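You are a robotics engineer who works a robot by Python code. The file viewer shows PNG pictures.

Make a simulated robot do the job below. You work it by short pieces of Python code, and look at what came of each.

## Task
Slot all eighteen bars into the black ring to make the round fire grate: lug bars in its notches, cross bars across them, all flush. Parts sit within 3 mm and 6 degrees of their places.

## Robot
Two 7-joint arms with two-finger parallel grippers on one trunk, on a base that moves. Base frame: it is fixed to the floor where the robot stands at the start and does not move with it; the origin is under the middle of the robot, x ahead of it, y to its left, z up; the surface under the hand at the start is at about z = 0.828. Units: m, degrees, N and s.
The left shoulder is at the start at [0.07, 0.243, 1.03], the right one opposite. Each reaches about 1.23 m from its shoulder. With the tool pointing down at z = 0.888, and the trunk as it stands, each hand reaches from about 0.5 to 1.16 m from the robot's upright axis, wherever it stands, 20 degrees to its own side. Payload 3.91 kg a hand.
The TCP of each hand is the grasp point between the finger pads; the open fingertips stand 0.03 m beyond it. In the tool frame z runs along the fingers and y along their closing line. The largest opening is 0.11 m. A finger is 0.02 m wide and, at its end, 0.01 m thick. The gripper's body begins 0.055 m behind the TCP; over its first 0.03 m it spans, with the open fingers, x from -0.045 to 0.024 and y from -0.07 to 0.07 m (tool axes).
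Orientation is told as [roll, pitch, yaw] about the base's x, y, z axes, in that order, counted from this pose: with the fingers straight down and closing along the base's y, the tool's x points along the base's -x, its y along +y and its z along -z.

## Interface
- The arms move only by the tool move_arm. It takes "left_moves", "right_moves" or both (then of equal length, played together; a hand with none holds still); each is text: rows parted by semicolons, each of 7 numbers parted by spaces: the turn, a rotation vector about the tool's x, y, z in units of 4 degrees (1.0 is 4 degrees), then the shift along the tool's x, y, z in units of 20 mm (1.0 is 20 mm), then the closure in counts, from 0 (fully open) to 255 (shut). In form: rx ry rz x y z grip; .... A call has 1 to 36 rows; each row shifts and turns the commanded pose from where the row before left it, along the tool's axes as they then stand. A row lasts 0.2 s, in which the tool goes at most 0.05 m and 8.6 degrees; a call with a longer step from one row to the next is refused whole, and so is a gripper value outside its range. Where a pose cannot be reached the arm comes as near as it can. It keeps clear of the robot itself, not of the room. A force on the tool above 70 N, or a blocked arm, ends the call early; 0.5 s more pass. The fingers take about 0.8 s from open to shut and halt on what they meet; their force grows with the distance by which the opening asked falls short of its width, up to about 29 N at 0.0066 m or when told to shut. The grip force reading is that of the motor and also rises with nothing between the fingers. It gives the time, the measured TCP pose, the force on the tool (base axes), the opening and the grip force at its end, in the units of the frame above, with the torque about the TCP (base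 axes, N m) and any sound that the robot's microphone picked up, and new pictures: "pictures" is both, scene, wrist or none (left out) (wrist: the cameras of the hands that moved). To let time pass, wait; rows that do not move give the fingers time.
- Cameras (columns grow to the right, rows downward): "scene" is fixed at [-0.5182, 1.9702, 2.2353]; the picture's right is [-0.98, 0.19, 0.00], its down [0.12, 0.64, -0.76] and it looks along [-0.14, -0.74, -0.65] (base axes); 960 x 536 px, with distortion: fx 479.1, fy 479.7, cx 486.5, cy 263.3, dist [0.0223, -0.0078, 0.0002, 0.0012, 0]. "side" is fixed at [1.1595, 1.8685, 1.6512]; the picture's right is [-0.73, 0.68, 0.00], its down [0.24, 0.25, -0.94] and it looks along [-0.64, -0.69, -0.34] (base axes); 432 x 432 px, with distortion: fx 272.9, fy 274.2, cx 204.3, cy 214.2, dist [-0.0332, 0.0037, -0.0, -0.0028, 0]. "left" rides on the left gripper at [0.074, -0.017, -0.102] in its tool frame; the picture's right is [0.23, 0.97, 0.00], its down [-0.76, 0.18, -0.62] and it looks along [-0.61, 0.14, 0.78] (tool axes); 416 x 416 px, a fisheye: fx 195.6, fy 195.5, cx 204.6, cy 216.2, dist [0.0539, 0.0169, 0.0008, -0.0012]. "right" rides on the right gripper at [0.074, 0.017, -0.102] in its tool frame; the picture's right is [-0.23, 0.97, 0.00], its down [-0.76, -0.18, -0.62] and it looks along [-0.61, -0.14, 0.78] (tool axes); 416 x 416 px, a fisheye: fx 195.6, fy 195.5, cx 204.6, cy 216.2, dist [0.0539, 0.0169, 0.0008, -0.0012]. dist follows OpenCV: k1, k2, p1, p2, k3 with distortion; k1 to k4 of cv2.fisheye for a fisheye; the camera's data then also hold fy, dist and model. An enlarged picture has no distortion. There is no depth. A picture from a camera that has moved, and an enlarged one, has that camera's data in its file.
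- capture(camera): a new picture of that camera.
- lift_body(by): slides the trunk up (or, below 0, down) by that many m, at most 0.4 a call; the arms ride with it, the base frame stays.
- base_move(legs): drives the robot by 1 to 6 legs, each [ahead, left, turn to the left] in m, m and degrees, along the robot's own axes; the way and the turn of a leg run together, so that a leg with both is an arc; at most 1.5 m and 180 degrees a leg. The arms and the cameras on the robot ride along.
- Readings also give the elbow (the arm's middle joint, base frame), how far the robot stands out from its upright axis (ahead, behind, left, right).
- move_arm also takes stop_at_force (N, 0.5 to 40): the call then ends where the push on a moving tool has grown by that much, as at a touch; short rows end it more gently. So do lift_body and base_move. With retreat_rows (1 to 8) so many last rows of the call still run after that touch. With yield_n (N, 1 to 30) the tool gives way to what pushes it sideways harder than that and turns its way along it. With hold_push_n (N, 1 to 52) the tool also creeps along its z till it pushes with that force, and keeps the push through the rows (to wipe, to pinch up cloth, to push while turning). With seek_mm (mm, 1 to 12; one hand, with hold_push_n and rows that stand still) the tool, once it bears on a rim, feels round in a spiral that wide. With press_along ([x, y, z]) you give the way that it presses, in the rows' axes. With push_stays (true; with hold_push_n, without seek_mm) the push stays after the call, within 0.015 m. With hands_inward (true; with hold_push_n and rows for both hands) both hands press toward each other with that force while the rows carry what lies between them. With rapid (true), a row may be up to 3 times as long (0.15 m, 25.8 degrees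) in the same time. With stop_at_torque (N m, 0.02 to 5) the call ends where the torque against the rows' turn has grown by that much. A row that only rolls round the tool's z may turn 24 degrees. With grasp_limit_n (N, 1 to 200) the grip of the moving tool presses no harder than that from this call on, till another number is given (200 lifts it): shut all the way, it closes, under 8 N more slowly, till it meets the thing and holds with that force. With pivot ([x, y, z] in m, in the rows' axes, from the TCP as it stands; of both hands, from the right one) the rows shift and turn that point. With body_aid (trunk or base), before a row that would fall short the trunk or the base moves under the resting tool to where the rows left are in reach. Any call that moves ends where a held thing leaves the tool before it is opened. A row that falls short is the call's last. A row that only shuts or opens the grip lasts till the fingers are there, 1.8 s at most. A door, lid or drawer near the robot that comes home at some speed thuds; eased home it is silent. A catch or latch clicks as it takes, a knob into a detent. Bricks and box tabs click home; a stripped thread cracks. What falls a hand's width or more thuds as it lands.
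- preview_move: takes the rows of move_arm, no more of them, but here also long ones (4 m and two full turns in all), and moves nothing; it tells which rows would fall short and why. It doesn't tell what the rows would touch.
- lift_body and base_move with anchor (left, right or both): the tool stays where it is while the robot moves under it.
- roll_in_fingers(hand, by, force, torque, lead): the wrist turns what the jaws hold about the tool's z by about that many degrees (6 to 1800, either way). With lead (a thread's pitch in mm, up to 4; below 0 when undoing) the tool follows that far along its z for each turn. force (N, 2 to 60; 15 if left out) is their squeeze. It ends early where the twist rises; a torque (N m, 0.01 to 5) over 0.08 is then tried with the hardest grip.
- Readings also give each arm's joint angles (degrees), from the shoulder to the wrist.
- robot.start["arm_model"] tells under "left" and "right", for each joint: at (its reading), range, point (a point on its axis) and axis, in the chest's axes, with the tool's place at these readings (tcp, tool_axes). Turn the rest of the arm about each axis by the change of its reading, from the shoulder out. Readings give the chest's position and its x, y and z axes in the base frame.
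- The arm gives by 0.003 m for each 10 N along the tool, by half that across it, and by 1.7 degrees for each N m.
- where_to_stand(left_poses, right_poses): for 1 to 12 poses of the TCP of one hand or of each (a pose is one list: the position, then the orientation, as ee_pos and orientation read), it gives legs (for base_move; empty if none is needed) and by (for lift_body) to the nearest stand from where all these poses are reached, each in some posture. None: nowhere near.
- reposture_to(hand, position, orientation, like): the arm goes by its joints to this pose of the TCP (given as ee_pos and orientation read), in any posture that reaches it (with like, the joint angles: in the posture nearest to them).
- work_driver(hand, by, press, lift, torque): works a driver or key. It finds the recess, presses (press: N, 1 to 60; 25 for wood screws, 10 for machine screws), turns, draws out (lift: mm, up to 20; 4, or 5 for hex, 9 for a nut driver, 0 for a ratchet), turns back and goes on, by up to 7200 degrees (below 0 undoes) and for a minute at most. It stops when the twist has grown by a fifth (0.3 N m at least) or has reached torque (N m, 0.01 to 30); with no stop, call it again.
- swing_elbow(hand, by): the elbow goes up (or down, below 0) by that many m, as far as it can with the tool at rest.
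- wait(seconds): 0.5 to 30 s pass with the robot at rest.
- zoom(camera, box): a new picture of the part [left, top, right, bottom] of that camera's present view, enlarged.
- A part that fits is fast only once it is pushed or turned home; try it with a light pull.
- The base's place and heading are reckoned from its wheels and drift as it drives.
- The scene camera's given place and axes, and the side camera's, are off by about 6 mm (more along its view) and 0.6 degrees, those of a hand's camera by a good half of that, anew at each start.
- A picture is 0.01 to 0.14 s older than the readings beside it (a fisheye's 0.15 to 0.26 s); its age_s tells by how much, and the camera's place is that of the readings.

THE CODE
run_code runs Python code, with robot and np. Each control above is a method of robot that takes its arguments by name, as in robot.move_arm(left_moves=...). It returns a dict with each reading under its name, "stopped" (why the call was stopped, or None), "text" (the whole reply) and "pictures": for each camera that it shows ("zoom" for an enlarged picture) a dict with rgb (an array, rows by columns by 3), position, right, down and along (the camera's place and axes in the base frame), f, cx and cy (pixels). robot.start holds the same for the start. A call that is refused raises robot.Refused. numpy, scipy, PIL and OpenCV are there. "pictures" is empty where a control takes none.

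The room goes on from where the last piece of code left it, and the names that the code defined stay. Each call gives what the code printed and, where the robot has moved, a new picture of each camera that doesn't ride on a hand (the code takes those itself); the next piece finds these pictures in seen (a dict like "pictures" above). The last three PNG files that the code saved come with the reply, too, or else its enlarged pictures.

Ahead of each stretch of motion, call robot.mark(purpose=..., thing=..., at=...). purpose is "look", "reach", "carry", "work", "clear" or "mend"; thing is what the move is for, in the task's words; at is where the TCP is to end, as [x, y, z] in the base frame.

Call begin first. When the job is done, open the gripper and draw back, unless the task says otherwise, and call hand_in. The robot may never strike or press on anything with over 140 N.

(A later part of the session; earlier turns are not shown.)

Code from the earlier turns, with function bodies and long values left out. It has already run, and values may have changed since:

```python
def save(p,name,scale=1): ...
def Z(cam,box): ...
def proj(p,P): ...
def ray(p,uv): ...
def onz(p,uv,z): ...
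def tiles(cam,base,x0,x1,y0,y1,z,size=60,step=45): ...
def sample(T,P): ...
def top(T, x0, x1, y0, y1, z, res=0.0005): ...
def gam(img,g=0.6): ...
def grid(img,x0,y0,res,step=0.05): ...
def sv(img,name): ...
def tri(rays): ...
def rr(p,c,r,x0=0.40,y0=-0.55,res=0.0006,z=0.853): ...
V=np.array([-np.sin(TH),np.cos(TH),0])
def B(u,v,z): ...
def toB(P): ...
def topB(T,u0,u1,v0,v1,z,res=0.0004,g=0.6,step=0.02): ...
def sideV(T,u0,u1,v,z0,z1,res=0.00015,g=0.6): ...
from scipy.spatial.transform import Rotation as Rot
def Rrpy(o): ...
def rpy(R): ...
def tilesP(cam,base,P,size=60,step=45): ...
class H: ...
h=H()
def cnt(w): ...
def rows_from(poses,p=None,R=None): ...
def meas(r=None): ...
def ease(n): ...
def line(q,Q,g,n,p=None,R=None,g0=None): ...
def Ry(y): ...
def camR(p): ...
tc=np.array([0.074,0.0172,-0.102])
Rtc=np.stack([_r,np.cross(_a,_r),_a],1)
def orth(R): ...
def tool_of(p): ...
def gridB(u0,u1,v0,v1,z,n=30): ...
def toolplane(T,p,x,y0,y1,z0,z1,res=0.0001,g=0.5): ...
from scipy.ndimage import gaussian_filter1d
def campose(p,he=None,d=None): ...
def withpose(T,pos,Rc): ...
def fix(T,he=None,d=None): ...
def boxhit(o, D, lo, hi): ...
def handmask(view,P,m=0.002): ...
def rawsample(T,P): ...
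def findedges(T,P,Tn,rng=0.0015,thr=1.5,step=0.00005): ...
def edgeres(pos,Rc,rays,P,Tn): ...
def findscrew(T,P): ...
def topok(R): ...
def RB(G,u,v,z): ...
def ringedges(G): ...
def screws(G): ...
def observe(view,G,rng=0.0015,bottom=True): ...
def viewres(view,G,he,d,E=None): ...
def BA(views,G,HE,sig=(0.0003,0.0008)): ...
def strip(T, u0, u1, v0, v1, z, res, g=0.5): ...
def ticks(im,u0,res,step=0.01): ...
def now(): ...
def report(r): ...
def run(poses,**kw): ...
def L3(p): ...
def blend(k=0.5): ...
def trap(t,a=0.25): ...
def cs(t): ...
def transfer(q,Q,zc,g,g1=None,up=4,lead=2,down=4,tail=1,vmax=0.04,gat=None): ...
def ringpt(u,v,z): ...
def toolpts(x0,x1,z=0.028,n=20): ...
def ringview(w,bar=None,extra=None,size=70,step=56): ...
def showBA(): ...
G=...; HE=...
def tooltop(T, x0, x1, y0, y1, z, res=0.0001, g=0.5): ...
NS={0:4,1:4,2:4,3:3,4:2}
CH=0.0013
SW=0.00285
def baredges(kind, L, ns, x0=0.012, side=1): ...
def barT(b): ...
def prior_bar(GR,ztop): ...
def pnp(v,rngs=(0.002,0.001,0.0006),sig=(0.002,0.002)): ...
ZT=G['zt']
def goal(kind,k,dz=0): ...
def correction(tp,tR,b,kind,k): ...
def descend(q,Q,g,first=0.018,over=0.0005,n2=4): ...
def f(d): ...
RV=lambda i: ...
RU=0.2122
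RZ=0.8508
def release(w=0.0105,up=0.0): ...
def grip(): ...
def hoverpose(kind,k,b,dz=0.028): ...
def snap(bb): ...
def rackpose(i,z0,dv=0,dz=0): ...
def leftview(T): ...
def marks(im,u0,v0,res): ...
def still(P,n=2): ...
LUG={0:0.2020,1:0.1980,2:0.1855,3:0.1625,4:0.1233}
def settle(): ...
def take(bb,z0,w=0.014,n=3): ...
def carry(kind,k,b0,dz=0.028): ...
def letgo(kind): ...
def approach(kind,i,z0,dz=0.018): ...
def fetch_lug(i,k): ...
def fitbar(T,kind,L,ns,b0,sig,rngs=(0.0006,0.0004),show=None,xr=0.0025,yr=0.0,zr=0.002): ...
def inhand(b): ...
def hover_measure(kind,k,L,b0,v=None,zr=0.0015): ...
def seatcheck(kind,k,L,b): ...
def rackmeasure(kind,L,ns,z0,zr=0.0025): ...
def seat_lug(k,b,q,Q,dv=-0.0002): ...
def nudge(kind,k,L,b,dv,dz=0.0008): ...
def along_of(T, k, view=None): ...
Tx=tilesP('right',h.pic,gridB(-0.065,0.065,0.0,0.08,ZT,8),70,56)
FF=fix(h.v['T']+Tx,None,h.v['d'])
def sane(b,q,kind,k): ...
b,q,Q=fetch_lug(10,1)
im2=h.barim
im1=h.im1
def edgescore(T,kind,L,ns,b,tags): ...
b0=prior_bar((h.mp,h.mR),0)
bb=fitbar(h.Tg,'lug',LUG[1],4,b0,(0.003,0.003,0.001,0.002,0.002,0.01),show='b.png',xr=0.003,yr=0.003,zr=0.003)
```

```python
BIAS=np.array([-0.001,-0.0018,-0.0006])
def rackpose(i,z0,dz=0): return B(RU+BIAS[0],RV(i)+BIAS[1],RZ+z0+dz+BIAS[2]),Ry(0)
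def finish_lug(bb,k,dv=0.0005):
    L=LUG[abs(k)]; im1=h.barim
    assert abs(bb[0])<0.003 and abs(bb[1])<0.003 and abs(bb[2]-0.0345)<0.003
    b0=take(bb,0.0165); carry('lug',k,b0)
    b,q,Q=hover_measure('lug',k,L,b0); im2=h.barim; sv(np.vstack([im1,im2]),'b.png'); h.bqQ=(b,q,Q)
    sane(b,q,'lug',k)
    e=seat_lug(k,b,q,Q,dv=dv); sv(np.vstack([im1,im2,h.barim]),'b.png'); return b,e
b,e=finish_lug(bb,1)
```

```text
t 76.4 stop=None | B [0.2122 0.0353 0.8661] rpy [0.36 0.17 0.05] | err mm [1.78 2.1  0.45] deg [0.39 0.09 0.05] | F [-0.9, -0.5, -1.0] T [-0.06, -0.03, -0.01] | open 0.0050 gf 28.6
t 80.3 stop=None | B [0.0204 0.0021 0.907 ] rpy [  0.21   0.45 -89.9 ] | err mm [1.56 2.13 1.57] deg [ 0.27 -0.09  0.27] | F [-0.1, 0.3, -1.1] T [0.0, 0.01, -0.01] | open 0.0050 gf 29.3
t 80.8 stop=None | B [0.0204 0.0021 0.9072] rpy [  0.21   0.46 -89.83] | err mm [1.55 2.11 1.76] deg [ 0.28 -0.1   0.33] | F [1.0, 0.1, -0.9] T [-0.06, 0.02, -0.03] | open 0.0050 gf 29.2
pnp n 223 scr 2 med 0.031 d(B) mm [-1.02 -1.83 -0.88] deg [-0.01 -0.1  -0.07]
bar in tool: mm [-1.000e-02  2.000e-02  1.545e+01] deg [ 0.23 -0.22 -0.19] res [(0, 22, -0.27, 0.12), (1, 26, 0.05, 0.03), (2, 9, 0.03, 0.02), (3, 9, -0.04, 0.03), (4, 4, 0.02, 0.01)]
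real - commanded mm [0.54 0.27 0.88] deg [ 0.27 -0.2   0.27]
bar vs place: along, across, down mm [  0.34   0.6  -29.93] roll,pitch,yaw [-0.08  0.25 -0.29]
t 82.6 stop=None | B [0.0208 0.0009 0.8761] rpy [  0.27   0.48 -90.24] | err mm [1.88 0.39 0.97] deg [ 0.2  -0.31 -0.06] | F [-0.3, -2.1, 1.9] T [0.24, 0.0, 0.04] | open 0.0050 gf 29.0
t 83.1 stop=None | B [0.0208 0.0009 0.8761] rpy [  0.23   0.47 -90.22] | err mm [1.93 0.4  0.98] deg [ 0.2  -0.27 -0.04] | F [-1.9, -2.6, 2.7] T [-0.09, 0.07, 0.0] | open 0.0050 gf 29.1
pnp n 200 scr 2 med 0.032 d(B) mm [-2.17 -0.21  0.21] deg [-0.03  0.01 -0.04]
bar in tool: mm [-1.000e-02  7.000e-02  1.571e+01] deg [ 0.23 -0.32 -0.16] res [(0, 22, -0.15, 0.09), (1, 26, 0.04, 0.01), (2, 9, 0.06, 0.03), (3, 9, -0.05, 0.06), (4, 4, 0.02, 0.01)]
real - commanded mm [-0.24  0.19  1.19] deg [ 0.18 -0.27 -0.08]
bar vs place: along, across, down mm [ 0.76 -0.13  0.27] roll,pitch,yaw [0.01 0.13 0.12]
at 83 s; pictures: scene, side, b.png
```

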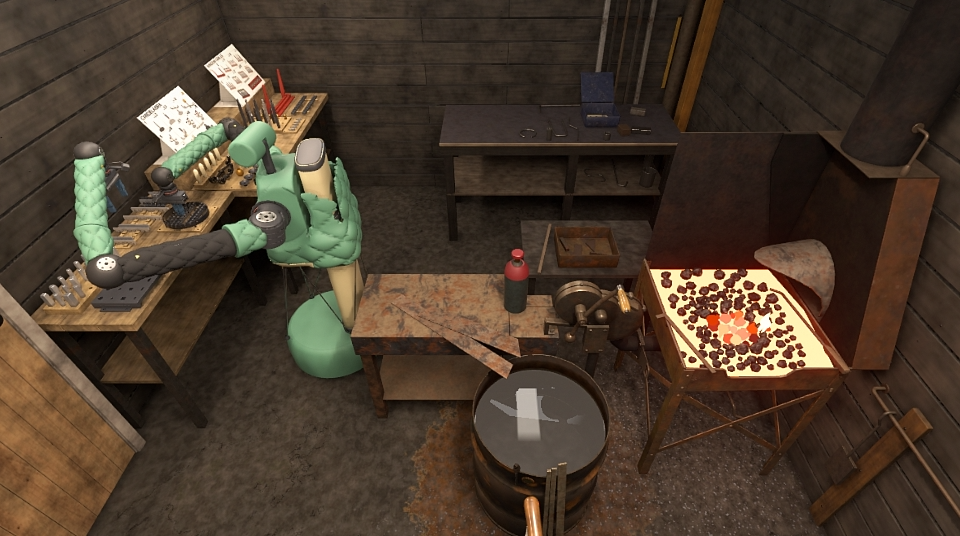

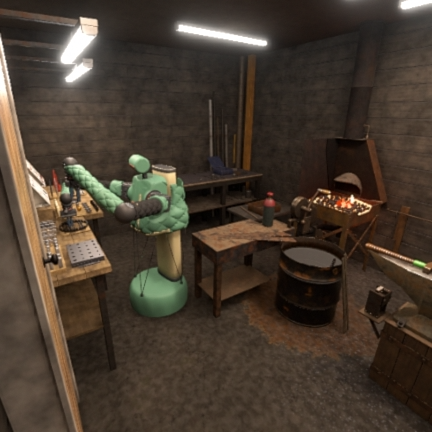

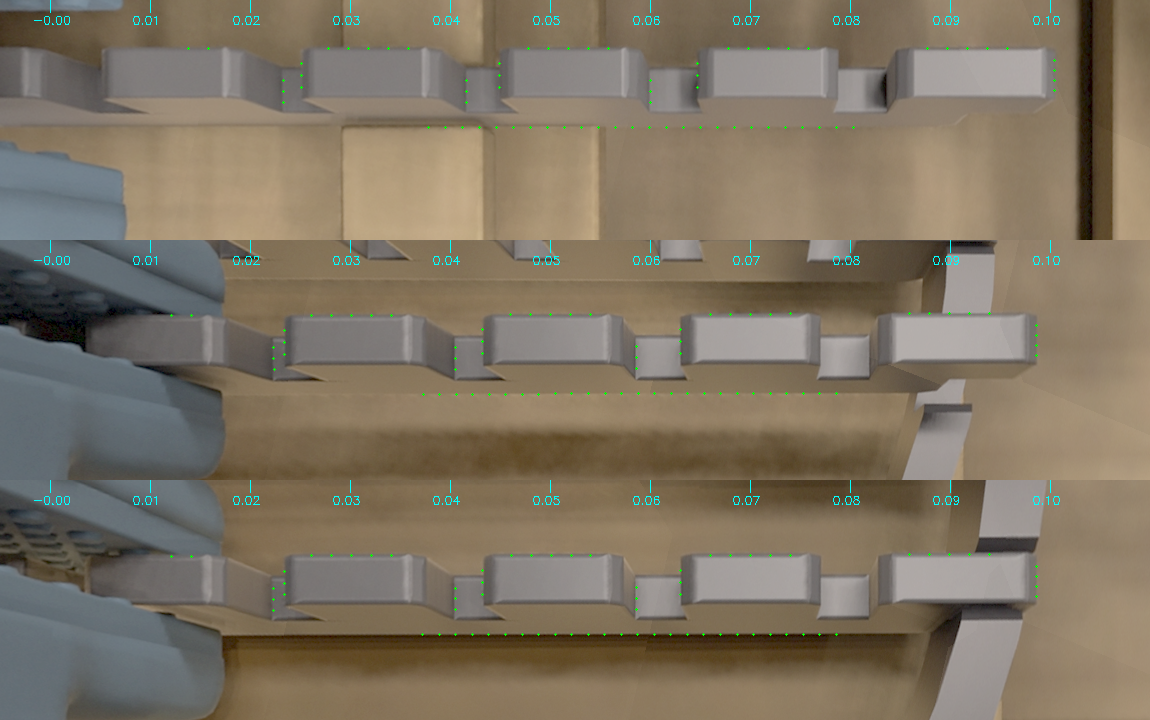

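```python
letgo('lug')
approach('lug',5,0.0165); bb=rackmeasure('lug',LUG[4],2,0.0345)
b,e=finish_lug(bb,4)
```

```text
t 84.3 stop=None | B [0.0205 0.0035 0.8767] rpy [ 7.000e-02  4.500e-01 -9.023e+01] | err mm [1.63 3.01 1.56] deg [ 0.21 -0.11 -0.04] | F [0.6, 0.8, -0.4] T [0.0, -0.04, -0.03] | open 0.0107 gf 0.0
t 88.2 stop=None | B [ 0.2124 -0.0856  0.8841] rpy [0.03 0.04 0.08] | err mm [ 1.16  0.43 -0.57] deg [0.04 0.04 0.08] | F [-0.7, -0.7, -0.3] T [0.01, 0.05, 0.0] | open 0.0139 gf 0.1
t 88.7 stop=None | B [ 0.2124 -0.0856  0.8841] rpy [0.02 0.05 0.03] | err mm [ 1.24  0.38 -0.57] deg [0.03 0.04 0.03] | F [-0.2, -0.2, -1.0] T [-0.02, -0.02, 0.04] | open 0.0139 gf 0.0
bar in tool: mm [-1.00e-02  8.00e-02  3.41e+01] deg [ 0.01 -0.06  0.2 ] res [(0, 14, -0.0, 0.09), (1, 7, -0.0, 0.1), (2, 6, 0.02, 0.1), (3, 6, -0.02, 0.08)]
t 90.0 stop=None | B [ 0.2131 -0.0838  0.8658] rpy [ 0.1   0.12 -0.02] | err mm [ 1.86  2.13 -1.29] deg [ 0.12  0.1  -0.02] | F [-0.1, -0.3, -0.5] T [0.01, 0.0, -0.06] | open 0.0044 gf 28.6
t 93.9 stop=None | B [0.0801 0.0016 0.9048] rpy [  0.21   0.13 -90.2 ] | err mm [ 1.2   1.65 -0.63] deg [-0.   -0.04 -0.03] | F [-0.1, 0.3, -0.8] T [0.02, 0.0, 0.01] | open 0.0044 gf 28.9
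t 94.4 stop=None | B [0.0801 0.0017 0.9051] rpy [  0.23   0.13 -90.1 ] | err mm [ 1.23  1.7  -0.33] deg [-0.01 -0.06  0.06] | F [0.8, 0.1, -1.0] T [0.0, -0.01, 0.03] | open 0.0044 gf 28.7
pnp n 186 scr 2 med 0.043 d(B) mm [-1.58 -0.67 -0.4 ] deg [-0.05  0.01 -0.09]
bar in tool: mm [-0.1  -0.04 15.55] deg [ 0.17 -0.13 -0.22] res [(0, 14, 0.02, 0.06), (1, 7, -0.02, 0.01), (2, 6, 0.03, 0.06), (3, 6, -0.04, 0.05)]
real - commanded mm [-0.35  1.03 -0.73] deg [-0.05 -0.05 -0.03]
bar vs place: along, across, down mm [  0.91  -0.38 -28.22] roll,pitch,yaw [-0.07 -0.05 -0.02]
t 96.2 stop=None | B [0.0807 0.0011 0.8765] rpy [-0.000e+00  8.000e-02 -9.011e+01] | err mm [1.74 0.49 1.25] deg [-0.05  0.01  0.11] | F [-0.9, -0.2, 1.5] T [0.08, -0.01, 0.01] | open 0.0045 gf 29.1
t 96.7 stop=None | B [0.0807 0.0013 0.8765] rpy [-2.000e-02  8.000e-02 -9.009e+01] | err mm [1.68 0.69 1.26] deg [-0.04  0.03  0.12] | F [0.3, -1.3, 1.3] T [0.05, -0.02, -0.02] | open 0.0046 gf 28.7
pnp n 169 scr 1 med 0.043 d(B) mm [-1.94 -0.78 -0.78] deg [ 0.03 -0.06  0.02]
bar in tool: mm [-0.05  0.1  15.52] deg [ 0.18 -0.19 -0.17] res [(0, 14, -0.08, 0.1), (1, 3, 0.05, 0.02), (2, 6, 0.05, 0.04), (3, 6, -0.06, 0.05)]
real - commanded mm [-0.26 -0.1   0.48] deg [-0.01 -0.03  0.14]
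bar vs place: along, across, down mm [ 0.45 -0.12  0.69] roll,pitch,yaw [ 0.15 -0.07 -0.09]
at 97 s; pictures: scene, side, b.png
```

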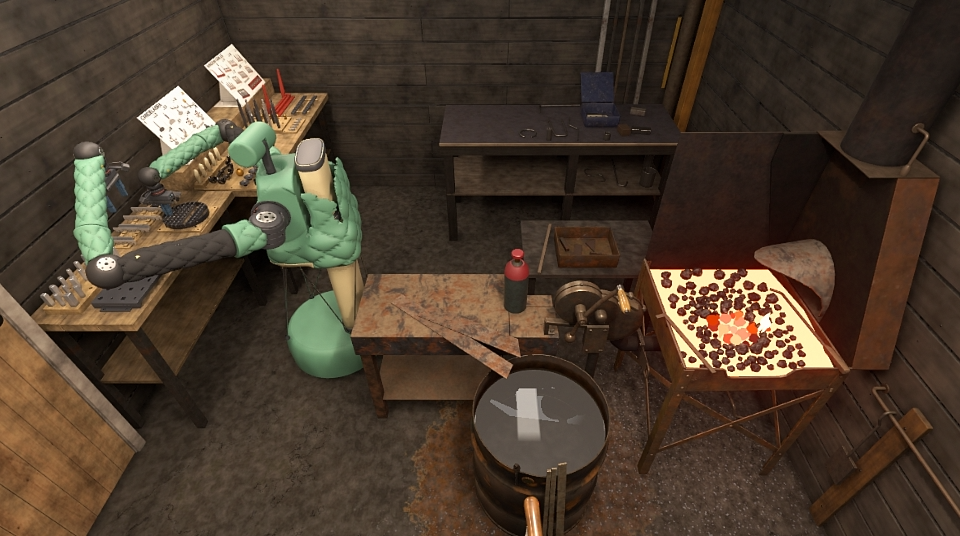

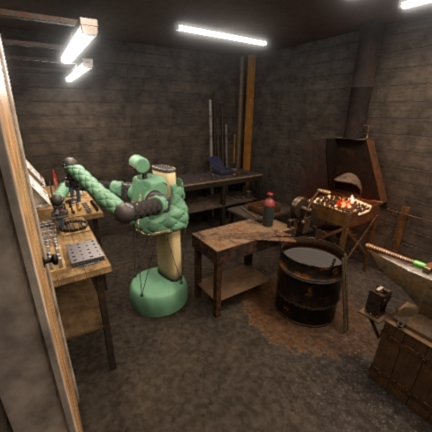

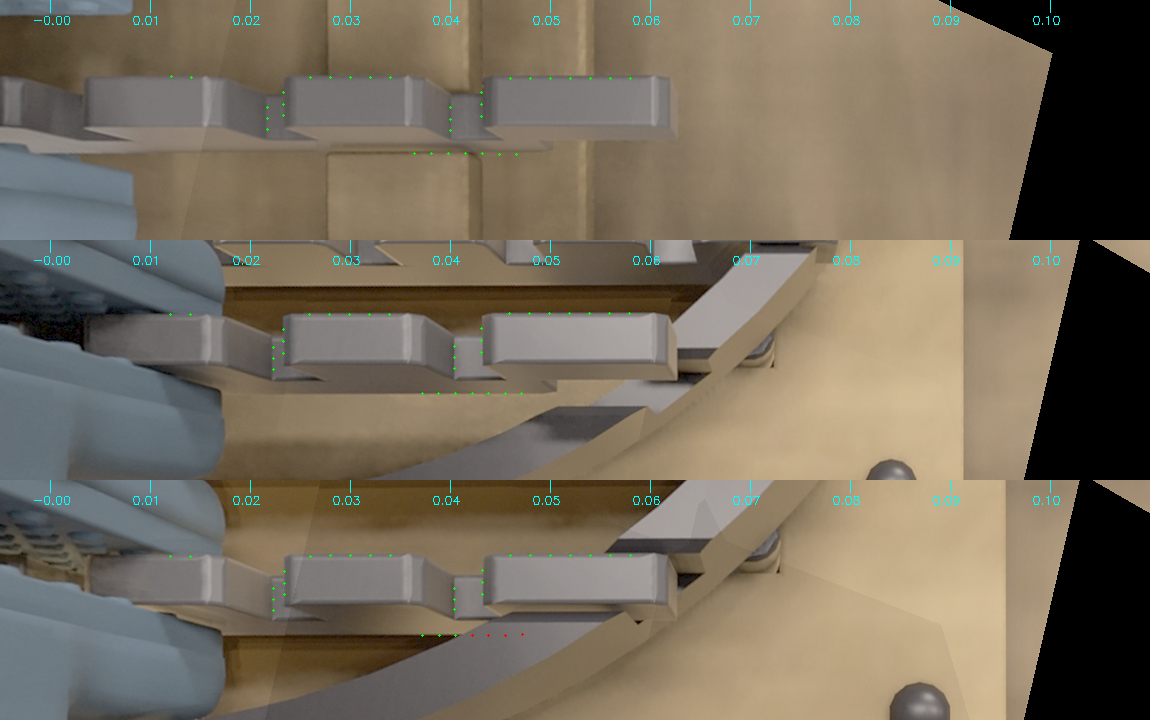

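```python
def letgo(kind,w=0.0105,d=np.zeros(3)):
    robot.mark(purpose='clear',thing=kind+' bar',at=L3(h.p+[0,0,0.03]))
    return run([(h.p+d,h.R.copy(),cnt(w))])
def approach(kind,i,z0,dz=0.018,lead=2):
    q,Q=rackpose(i,z0,dz=dz)
    P=transfer(q,Q,0.908,h.g,cnt(0.014),up=4,lead=lead,down=5,tail=0,gat=5)
    pv=robot.preview_move(right_moves=rows_from(P))['text']; assert pv=='every row is in reach',pv
    robot.mark(purpose='reach',thing=kind+' bar',at=L3(q-[0,0,dz]))
    run(P); settle()
letgo('lug',0.0082)
approach('lug',4,0.0165,lead=3); bb=rackmeasure('lug',LUG[4],2,0.0345)
b,e=finish_lug(bb,-4)
print(h.last['right_joint angles'])
```

```text
t 97.4 stop=None | B [8.010e-02 1.000e-04 8.748e-01] rpy [-3.000e-02  1.000e-01 -9.013e+01] | err mm [ 1.14 -0.48 -0.46] deg [-0.03  0.03  0.08] | F [-0.3, 0.1, -0.9] T [0.0, -0.02, -0.01] | open 0.0072 gf 0.0
t 101.3 stop=None | B [ 0.2136 -0.1089  0.8842] rpy [0.29 0.28 0.01] | err mm [ 2.41  1.1  -0.54] deg [0.34 0.21 0.01] | F [-0.5, -0.6, 1.1] T [0.02, 0.0, -0.01] | open 0.0132 gf 0.1
t 101.8 stop=None | B [ 0.2123 -0.1102  0.8868] rpy [ 0.25  0.26 -0.02] | err mm [ 1.14 -0.18  2.1 ] deg [ 0.3   0.2  -0.02] | F [-0.5, -0.8, 0.0] T [-0.01, 0.0, 0.04] | open 0.0132 gf 0.0
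bar in tool: mm [-0.08  0.84 35.06] deg [-0.01 -0.26 -0.07] res [(0, 14, 0.02, 0.13), (1, 7, 0.02, 0.16), (2, 6, -0.01, 0.18), (3, 6, -0.01, 0.11)]
t 103.2 stop=None | B [ 0.2135 -0.1071  0.8669] rpy [ 0.32  0.34 -0.01] | err mm [2.34 1.95 0.72] deg [ 0.38  0.28 -0.01] | F [0.7, 0.9, 0.5] T [0.01, -0.05, -0.01] | open 0.0049 gf 29.0
t 107.2 stop=None | B [-0.0794 -0.001   0.9055] rpy [ 6.000e-02  3.500e-01 -8.996e+01] | err mm [ 1.73 -0.9   0.14] deg [0.03 0.11 0.21] | F [-0.6, 0.1, -1.4] T [-0.03, -0.01, -0.01] | open 0.0049 gf 28.8
t 107.7 stop=None | B [-7.920e-02 -9.000e-04  9.056e-01] rpy [ 7.000e-02  3.400e-01 -8.992e+01] | err mm [ 1.87 -0.81  0.24] deg [0.02 0.1  0.24] | F [-0.2, 0.5, -2.0] T [0.05, -0.02, 0.0] | open 0.0049 gf 29.5
pnp n 180 scr 2 med 0.028 d(B) mm [-2.63 -0.82 -0.27] deg [ 0.02 -0.06 -0.02]
bar in tool: mm [ 0.74  0.07 15.53] deg [ 0.17 -0.39 -0.19] res [(0, 14, -0.06, 0.12), (1, 5, 0.04, 0.17), (2, 6, 0.06, 0.03), (3, 6, -0.07, 0.06)]
real - commanded mm [-0.76 -1.63 -0.02] deg [0.04 0.04 0.22]
bar vs place: along, across, down mm [ -0.89  -0.71 -28.95] roll,pitch,yaw [ 0.05 -0.01 -0.24]
t 109.5 stop=None | B [-0.0792  0.0013  0.876 ] rpy [ 7.000e-02  4.500e-01 -9.005e+01] | err mm [1.96 1.64 0.78] deg [ 0.05 -0.08  0.14] | F [-0.4, -0.6, -0.6] T [-0.02, -0.02, 0.0] | open 0.0047 gf 28.6
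t 110.0 stop=None | B [-0.0792  0.0013  0.8759] rpy [ 3.000e-02  4.500e-01 -9.006e+01] | err mm [1.97 1.67 0.69] deg [ 0.06 -0.04  0.12] | F [-1.3, -1.0, 0.3] T [-0.08, 0.06, -0.09] | open 0.0047 gf 29.3
pnp n 170 scr 2 med 0.025 d(B) mm [-1.56 -1.1   0.01] deg [-0.06 -0.09 -0.08]
bar in tool: mm [ 0.87  0.1  15.04] deg [ 0.16 -0.42 -0.18] res [(0, 14, -0.02, 0.07), (1, 7, -0.02, 0.0), (2, 6, 0.09, 0.09), (3, 6, -0.03, 0.02)]
real - commanded mm [0.41 0.57 0.7 ] deg [ 0.   -0.13  0.04]
bar vs place: along, across, down mm [1.21 0.47 0.  ] roll,pitch,yaw [ 0.03 -0.   -0.03]
[99.4, 59.8, -94.2, 140.0, -84.5, 88.5, 1.1]
at 110 s; pictures: scene, side, b.png
```

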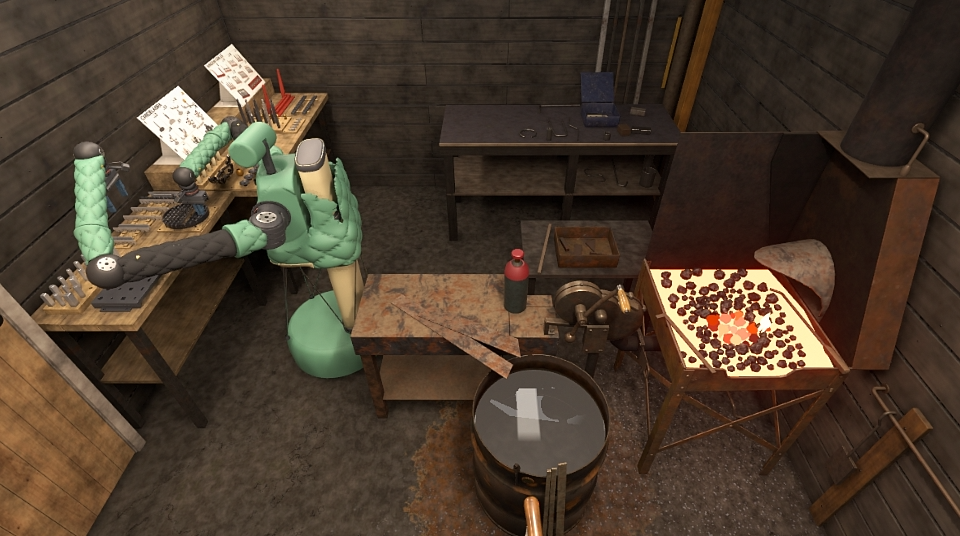

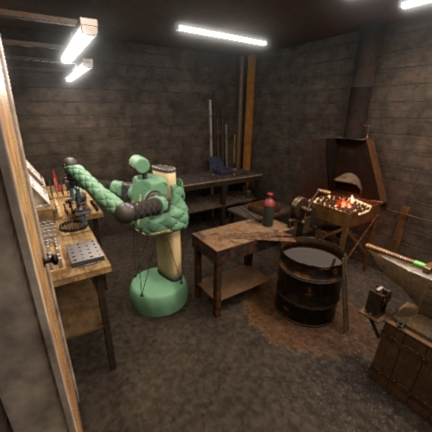

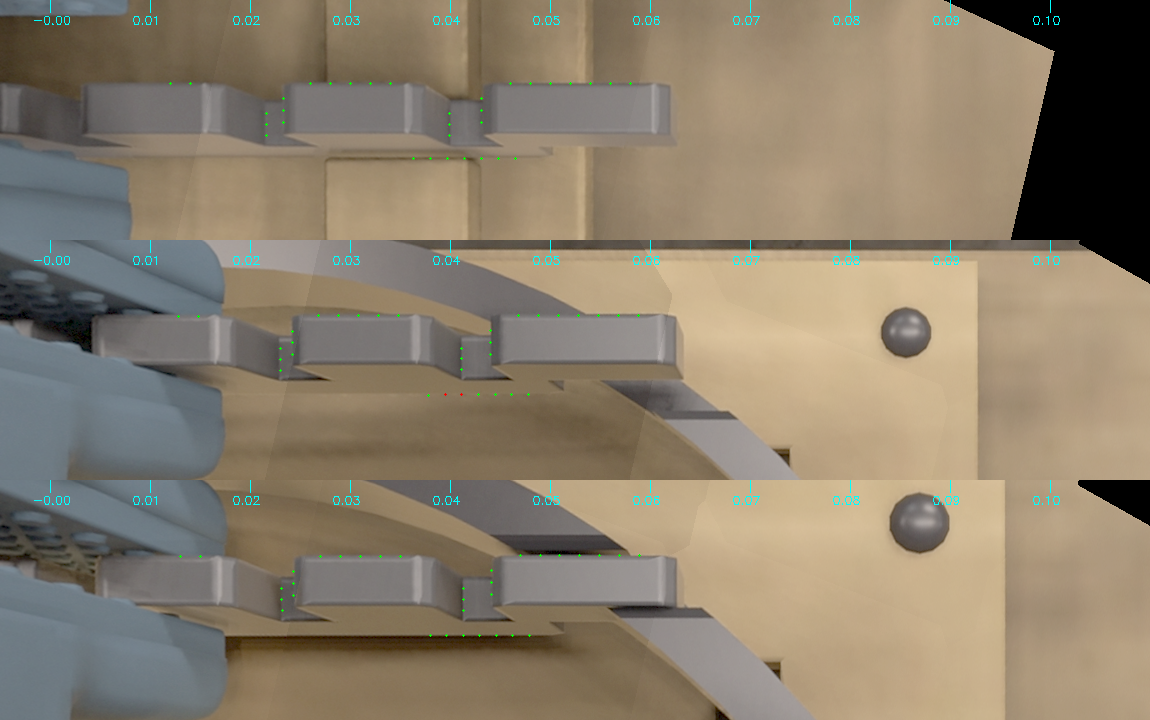

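```python
e=nudge('lug',-4,LUG[4],b,-0.0007,0.0004)
```

```text
t 110.5 stop=None | B [-0.0792  0.0009  0.8759] rpy [ 4.000e-02  4.600e-01 -9.007e+01] | err mm [1.96 1.97 0.29] deg [ 0.06 -0.06  0.12] | F [1.3, 0.4, 1.3] T [-0.06, 0.03, -0.05] | open 0.0047 gf 28.9
t 111.0 stop=None | B [-7.940e-02 -1.000e-04  8.764e-01] rpy [ 3.000e-02  3.400e-01 -9.012e+01] | err mm [1.74 0.94 0.83] deg [-0.05 -0.03  0.07] | F [1.0, 0.9, 0.7] T [0.17, -0.02, -0.01] | open 0.0047 gf 29.2
pnp n 172 scr 2 med 0.027 d(B) mm [-1.32 -0.31 -0.46] deg [ 0.   -0.08 -0.08]
bar in tool: mm [ 0.86  0.1  15.08] deg [ 0.16 -0.41 -0.19] res [(0, 14, -0.03, 0.09), (1, 7, -0.02, 0.0), (2, 6, 0.09, 0.12), (3, 6, -0.02, 0.02)]
real - commanded mm [0.43 0.63 0.37] deg [-0.04 -0.1  -0.01]
bar vs place: along, across, down mm [ 0.54  0.49 -0.02] roll,pitch,yaw [ 0.06 -0.05  0.02]
at 111 s; pictures: scene, side, b.png
```

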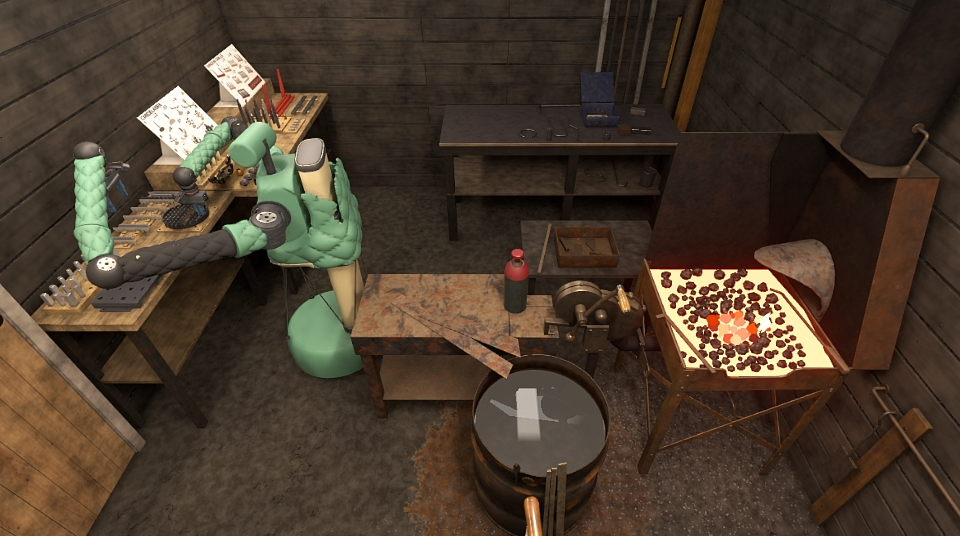

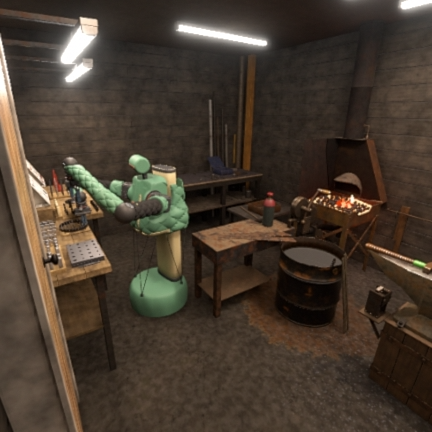

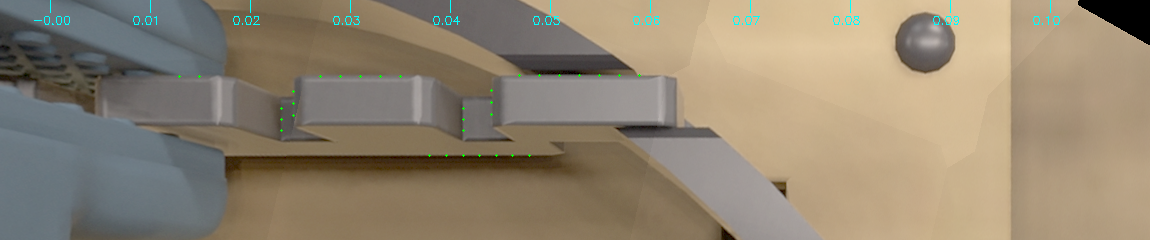

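```python
letgo('lug',0.0085)
approach('lug',2,0.0165,lead=3); bb=rackmeasure('lug',LUG[1],4,0.0345)
h.racks=[(2,h.Tg,bb.copy(),h.pic)]
# pictures of the neighbouring cross bars and the box from here
Tn_=tilesP('right',h.pic,np.vstack([gridB(0.11,0.22,-0.215,-0.125,RZ,8),gridB(0.11,0.3,-0.29,-0.26,0.92,5)]),70,56); h.Tnb=(Tn_+h.Tg,bb.copy())
b,e=finish_lug(bb,-1,dv=0.0003)
```

```text
t 111.8 stop=None | B [-7.900e-02  2.000e-04  8.761e-01] rpy [ 1.000e-02  4.800e-01 -9.011e+01] | err mm [2.1  1.26 0.46] deg [ 0.09 -0.03  0.07] | F [-0.5, -0.8, 0.1] T [0.0, 0.04, 0.0] | open 0.0093 gf 0.0
t 115.7 stop=None | B [ 0.2136 -0.1565  0.8857] rpy [ 0.28  0.   -0.04] | err mm [2.38 1.54 1.02] deg [ 0.28 -0.05 -0.04] | F [0.1, 0.4, 0.0] T [-0.02, 0.0, 0.0] | open 0.0134 gf 0.1
t 116.2 stop=None | B [ 0.2138 -0.1564  0.8856] rpy [ 0.26 -0.05 -0.1 ] | err mm [2.62 1.65 0.89] deg [ 0.24 -0.1  -0.1 ] | F [-0.6, 0.5, 1.6] T [-0.03, -0.03, 0.04] | open 0.0134 gf 0.0
bar in tool: mm [ 1.69 -0.06 34.51] deg [0.3  0.01 0.15] res [(0, 22, -0.1, 0.05), (1, 26, 0.1, 0.09), (2, 9, 0.05, 0.24), (3, 9, -0.04, 0.03), (4, 4, 0.02, 0.01)]
t 117.5 stop=None | B [ 0.2122 -0.1565  0.8675] rpy [ 0.2   0.03 -0.03] | err mm [2.66 1.51 0.82] deg [ 0.2  -0.01 -0.03] | F [1.3, 0.1, 0.5] T [0.01, -0.02, 0.0] | open 0.0047 gf 28.9
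t 121.6 stop=None | B [-0.0195  0.0014  0.9061] rpy [-5.00e-02  8.00e-02 -9.02e+01] | err mm [1.6  1.43 0.71] deg [ 0.1   0.21 -0.03] | F [-0.5, 0.4, -0.6] T [-0.02, 0.0, 0.03] | open 0.0048 gf 28.4
t 122.1 stop=None | B [-0.0193  0.0014  0.9059] rpy [-5.000e-02  9.000e-02 -9.014e+01] | err mm [1.78 1.45 0.5 ] deg [0.11 0.2  0.02] | F [0.1, -0.3, -0.7] T [0.0, 0.01, 0.04] | open 0.0048 gf 28.9
pnp n 224 scr 2 med 0.029 d(B) mm [-0.61 -1.25 -0.75] deg [-0.01 -0.04 -0.07]
bar in tool: mm [ 0.11  0.04 16.11] deg [ 0.23 -0.08 -0.19] res [(0, 22, -0.24, 0.12), (1, 26, 0.05, 0.02), (2, 9, 0.04, 0.02), (3, 9, -0.05, 0.02), (4, 4, 0.02, 0.0)]
real - commanded mm [ 1.17  0.2  -0.25] deg [ 0.09  0.16 -0.05]
bar vs place: along, across, down mm [  0.32   1.16 -28.15] roll,pitch,yaw [0.23 0.   0.03]
t 124.0 stop=None | B [-0.0202  0.0021  0.8781] rpy [-0.000e+00  9.000e-02 -9.011e+01] | err mm [0.95 1.89 2.28] deg [0.01 0.   0.07] | F [-0.8, 0.3, 1.5] T [-0.02, 0.03, 0.0] | open 0.0048 gf 29.2
t 124.5 stop=None | B [-2.07e-02  6.00e-04  8.77e-01] rpy [-7.000e-02  2.000e-02 -9.006e+01] | err mm [0.44 0.44 1.19] deg [-0.05  0.08  0.12] | F [-0.6, 0.3, 1.5] T [-0.06, 0.05, 0.01] | open 0.0048 gf 29.5
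pnp n 202 scr 2 med 0.029 d(B) mm [-0.44 -0.5   0.09] deg [-0.01 -0.07 -0.07]
bar in tool: mm [ 0.11  0.09 16.16] deg [ 0.21 -0.14 -0.16] res [(0, 22, -0.15, 0.12), (1, 26, 0.03, 0.01), (2, 9, 0.03, 0.02), (3, 9, -0.04, 0.03), (4, 4, 0.04, 0.0)]
real - commanded mm [ 0.   -0.06  1.28] deg [-0.06  0.01  0.05]
bar vs place: along, across, down mm [ 0.23  0.05 -0.03] roll,pitch,yaw [ 0.21 -0.11 -0.03]
at 124 s; pictures: scene, side, b.png
```

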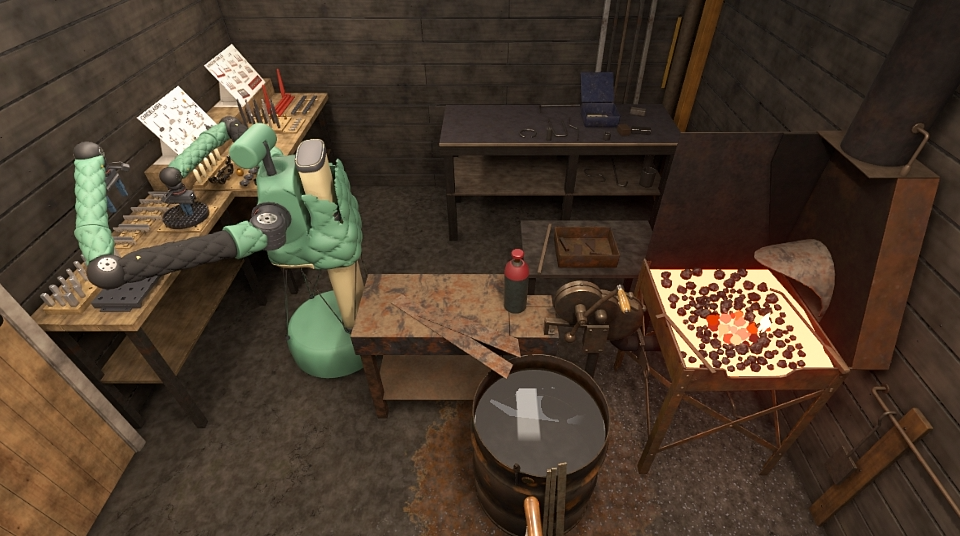

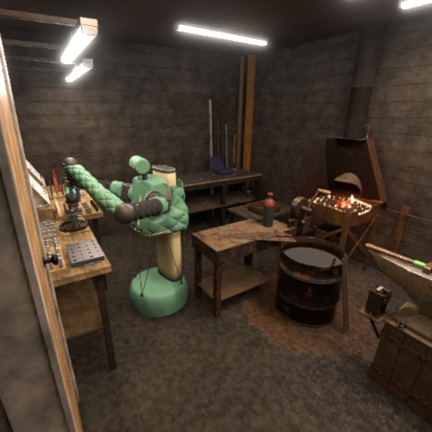

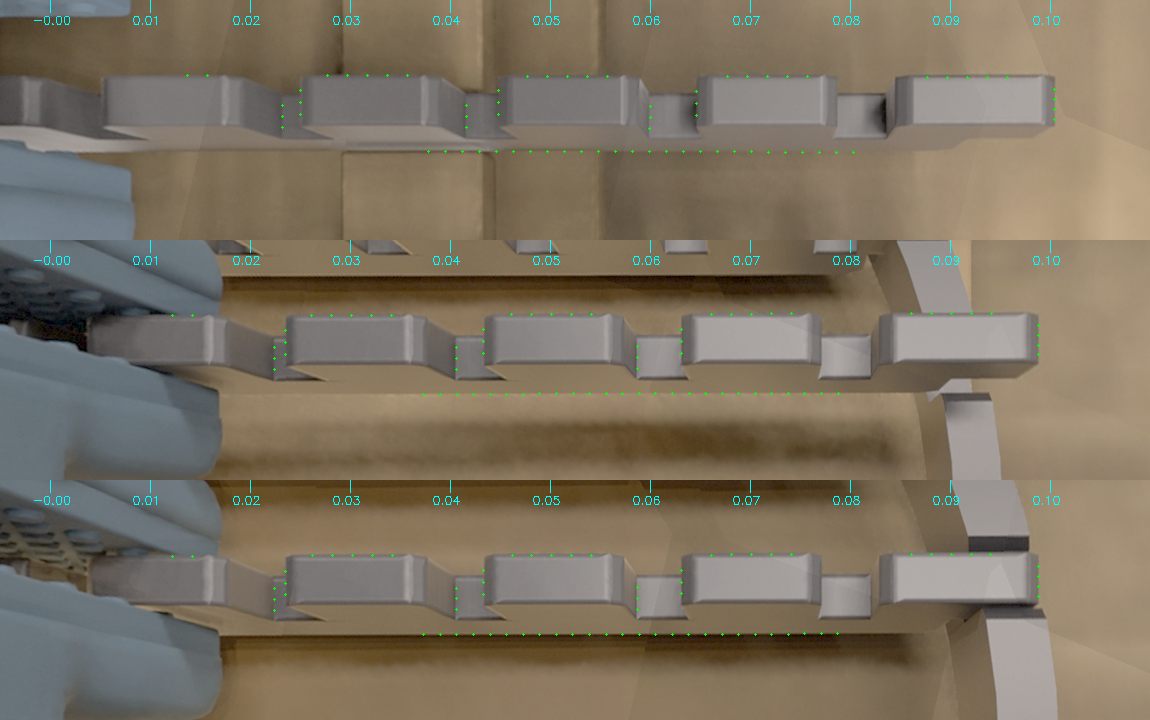

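```python
Tx=tilesP('right',h.pic,np.vstack([gridB(-0.085,0.085,-0.01,0.06,ZT,10),gridB(-0.05,0.05,0.06,0.1,ZT,6)]),70,56)
FF=fix(h.v['T']+Tx,None,h.v['d'])
for k in range(-4,5): print(k,along_of(FF,k,h.v))
sv(marks(topB(FF,-0.105,0.105,-0.04,0.11,ZT-CH,0.00016,0.5),-0.105,-0.04,0.00016),'ring.png')
Tn_,bb_=h.Tnb; a_,R_=tool_of(Tn_[0]); d_=np.r_[B(RU,RV(2),RZ)-(a_+R_@bb_[:3]),0,0,0]; print(d_)
Fn=fix(Tn_,None,d_)
sv(np.hstack([topB(Fn,0.10,0.26,-0.22,-0.11,RZ,0.00016,0.55,0.01),topB(Fn,0.10,0.26,-0.30,-0.24,0.925,0.00016,0.55,0.01)]),'t.png')
```

```text
-4 ([(np.float64(0.3), 2.77), (np.float64(1.05), 1.88)], 12)
-3 ([(np.float64(0.2), 2.17), (np.float64(1.15), 2.08)], 12)
-2 ([(np.float64(1.85), 2.21), (np.float64(0.95), 2.15)], 9)
-1 None
0 ([(np.float64(0.4), 1.76), (np.float64(1.4), 1.62)], 10)
1 ([(np.float64(0.75), 1.56), (np.float64(1.65), 1.29)], 15)
2 ([(np.float64(0.6), 1.81), (np.float64(1.6), 1.19)], 15)
3 ([(np.float64(0.45), 2.35), (np.float64(1.35), 1.32)], 15)
4 ([(np.float64(0.15), 2.25), (np.float64(1.0), 1.27)], 12)
[ 4.55272051e-05  4.47955303e-05 -2.82673010e-04  0.00000000e+00
  0.00000000e+00  0.00000000e+00]
at 124 s; pictures: ring.png, t.png
```

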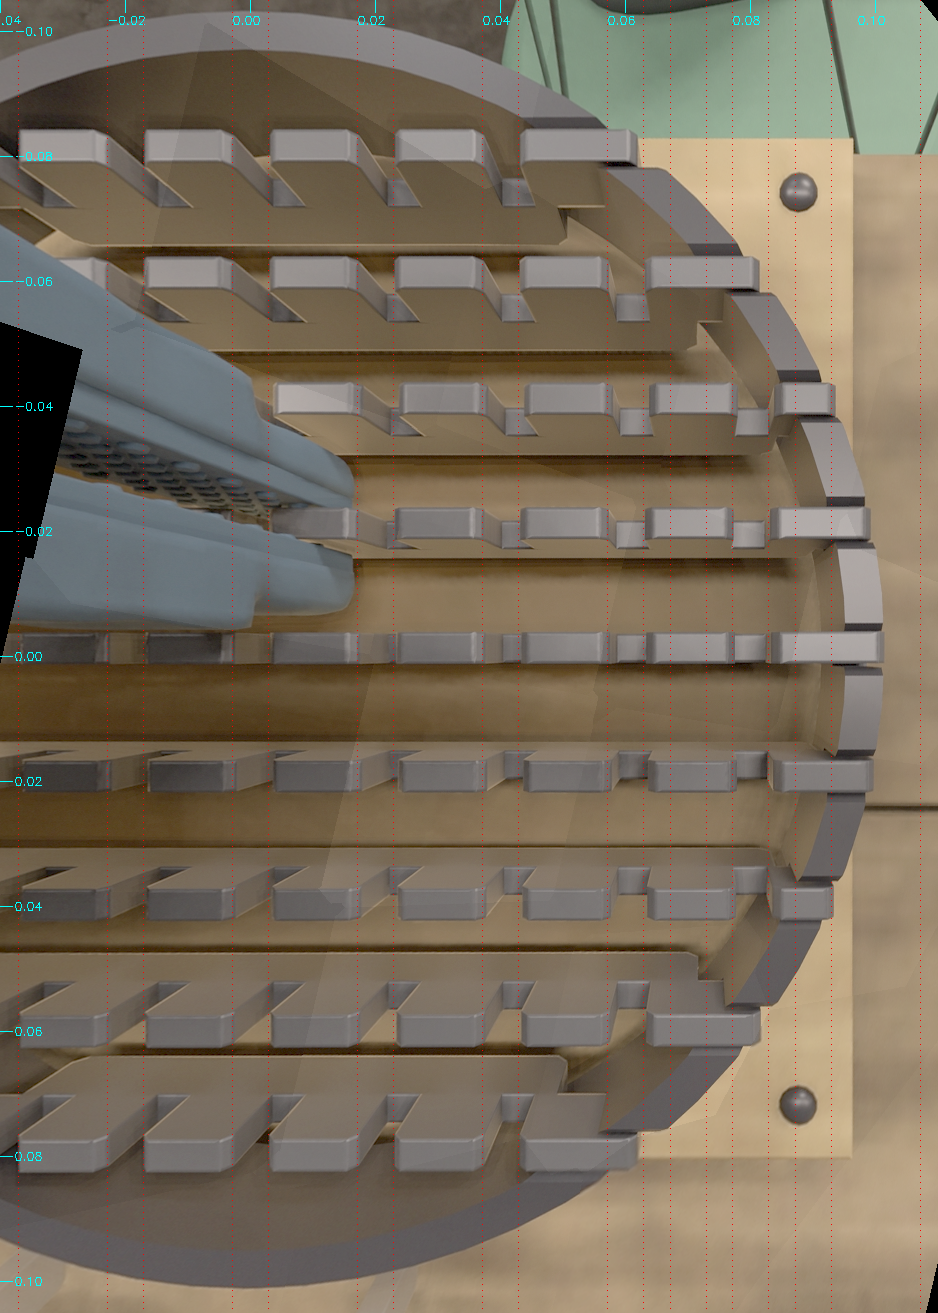

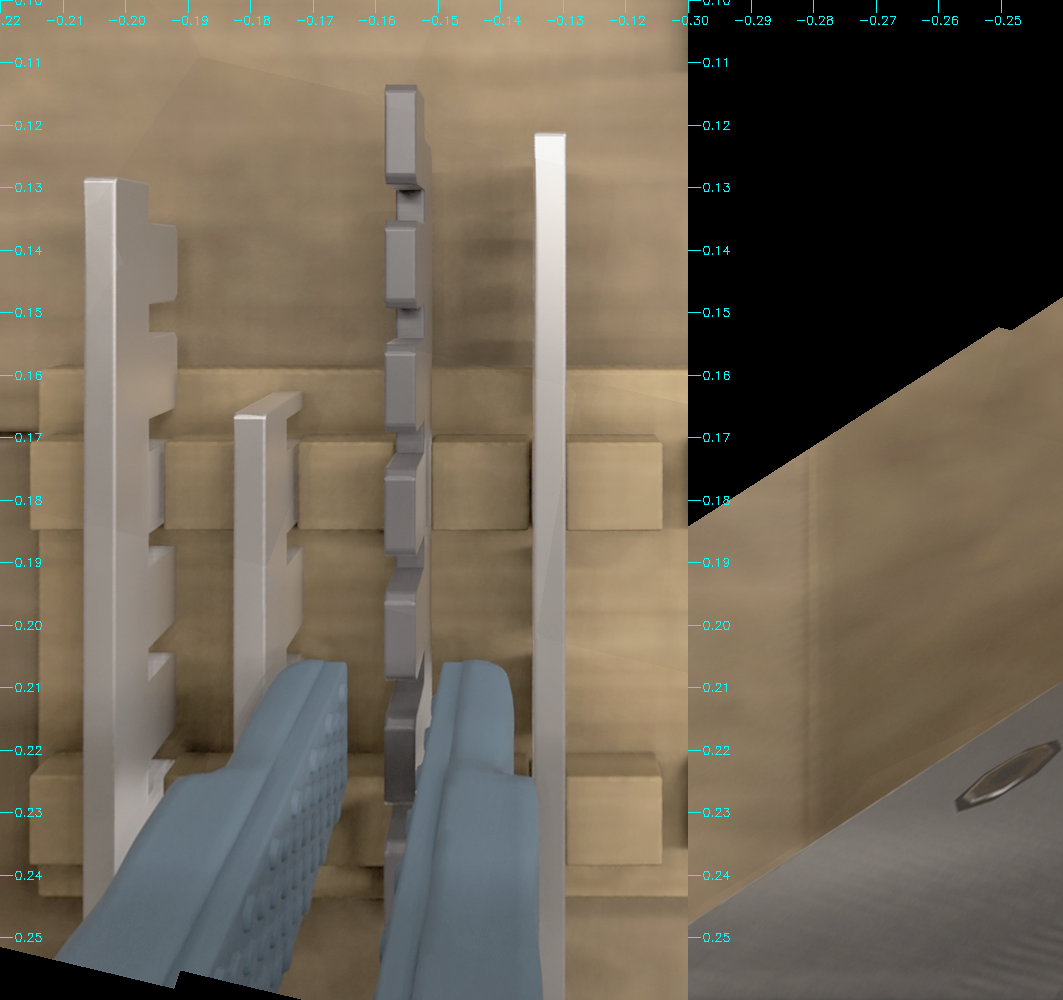

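```python
CROSS={k:2*np.sqrt(0.0943**2-(0.02*k+0.0025)**2) for k in range(5)}; print(CROSS)
_pt=withpose([h.pic],tc+HE[:3],Rot.from_rotvec(HE[3:]).as_matrix()@Rtc)[0]
print('body corners',onz(_pt,(50,306),-0.055).round(4),onz(_pt,(66,271),-0.055).round(4),onz(_pt,(337,230),-0.055).round(4),onz(_pt,(362,276),-0.055).round(4))
ZC=0.0225
letgo('lug')
approach('cross',6,ZC,dz=0.012)
def rackcross(k):
    L=CROSS[abs(k)]; z0=0.0345
    Tg=tilesP('right',h.pic,np.vstack([toolpts(0.0,L/2+0.005,z0),toolpts(0.0,L/2+0.005,z0+0.024)]),70,56); h.Tg=Tg
    b0=prior_bar((h.mp,h.mR),0); b0[2]=z0
    return fitbar(Tg,'cross',L,NS[abs(k)],b0,(0.003,0.003,0.0001,0.002,0.001,0.01),show='b.png',xr=0.003,yr=0.003,zr=0)
bb=rackcross(0)
sv(tooltop(h.Tg,-0.01,0.11,-0.015,0.02,0.0345,0.00008),'t.png')
```

```text
{0: np.float64(0.18853371051353124), 1: np.float64(0.18315283235593163), 2: np.float64(0.16835961511003758), 3: np.float64(0.1412266263846871), 4: np.float64(0.09135075259679033)}
body corners [-0.0158 -0.1129 -0.055 ] [ 0.0211 -0.0585 -0.055 ] [ 0.0214  0.0565 -0.055 ] [-0.0194  0.0832 -0.055 ]
t 125.0 stop=None | B [-2.01e-02  8.00e-04  8.76e-01] rpy [-9.000e-02  1.400e-01 -9.009e+01] | err mm [1.   0.58 0.25] deg [0.07 0.08 0.09] | F [0.0, 1.0, -0.1] T [0.01, 0.01, 0.0] | open 0.0108 gf 0.0
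t 128.7 stop=None | B [ 0.2128 -0.0606  0.8852] rpy [-0.17  0.18  0.17] | err mm [1.63 1.4  0.52] deg [-0.13  0.2   0.17] | F [-0.5, 0.2, 0.7] T [0.02, 0.05, 0.02] | open 0.0135 gf 0.0
t 129.2 stop=None | B [ 0.2127 -0.0609  0.8853] rpy [-0.19  0.14  0.06] | err mm [1.49 1.08 0.58] deg [-0.16  0.17  0.06] | F [0.1, 0.5, 1.0] T [-0.01, -0.01, 0.0] | open 0.0135 gf 0.1
bar in tool: mm [-0.64 -0.2  34.51] deg [ 0.06 -0.14  0.24] res [(0, 40, -0.01, 0.04), (1, 16, 0.01, 0.06), (4, 2, 0.02, 0.15)]
at 129 s; pictures: scene, side, b.png, t.png
```

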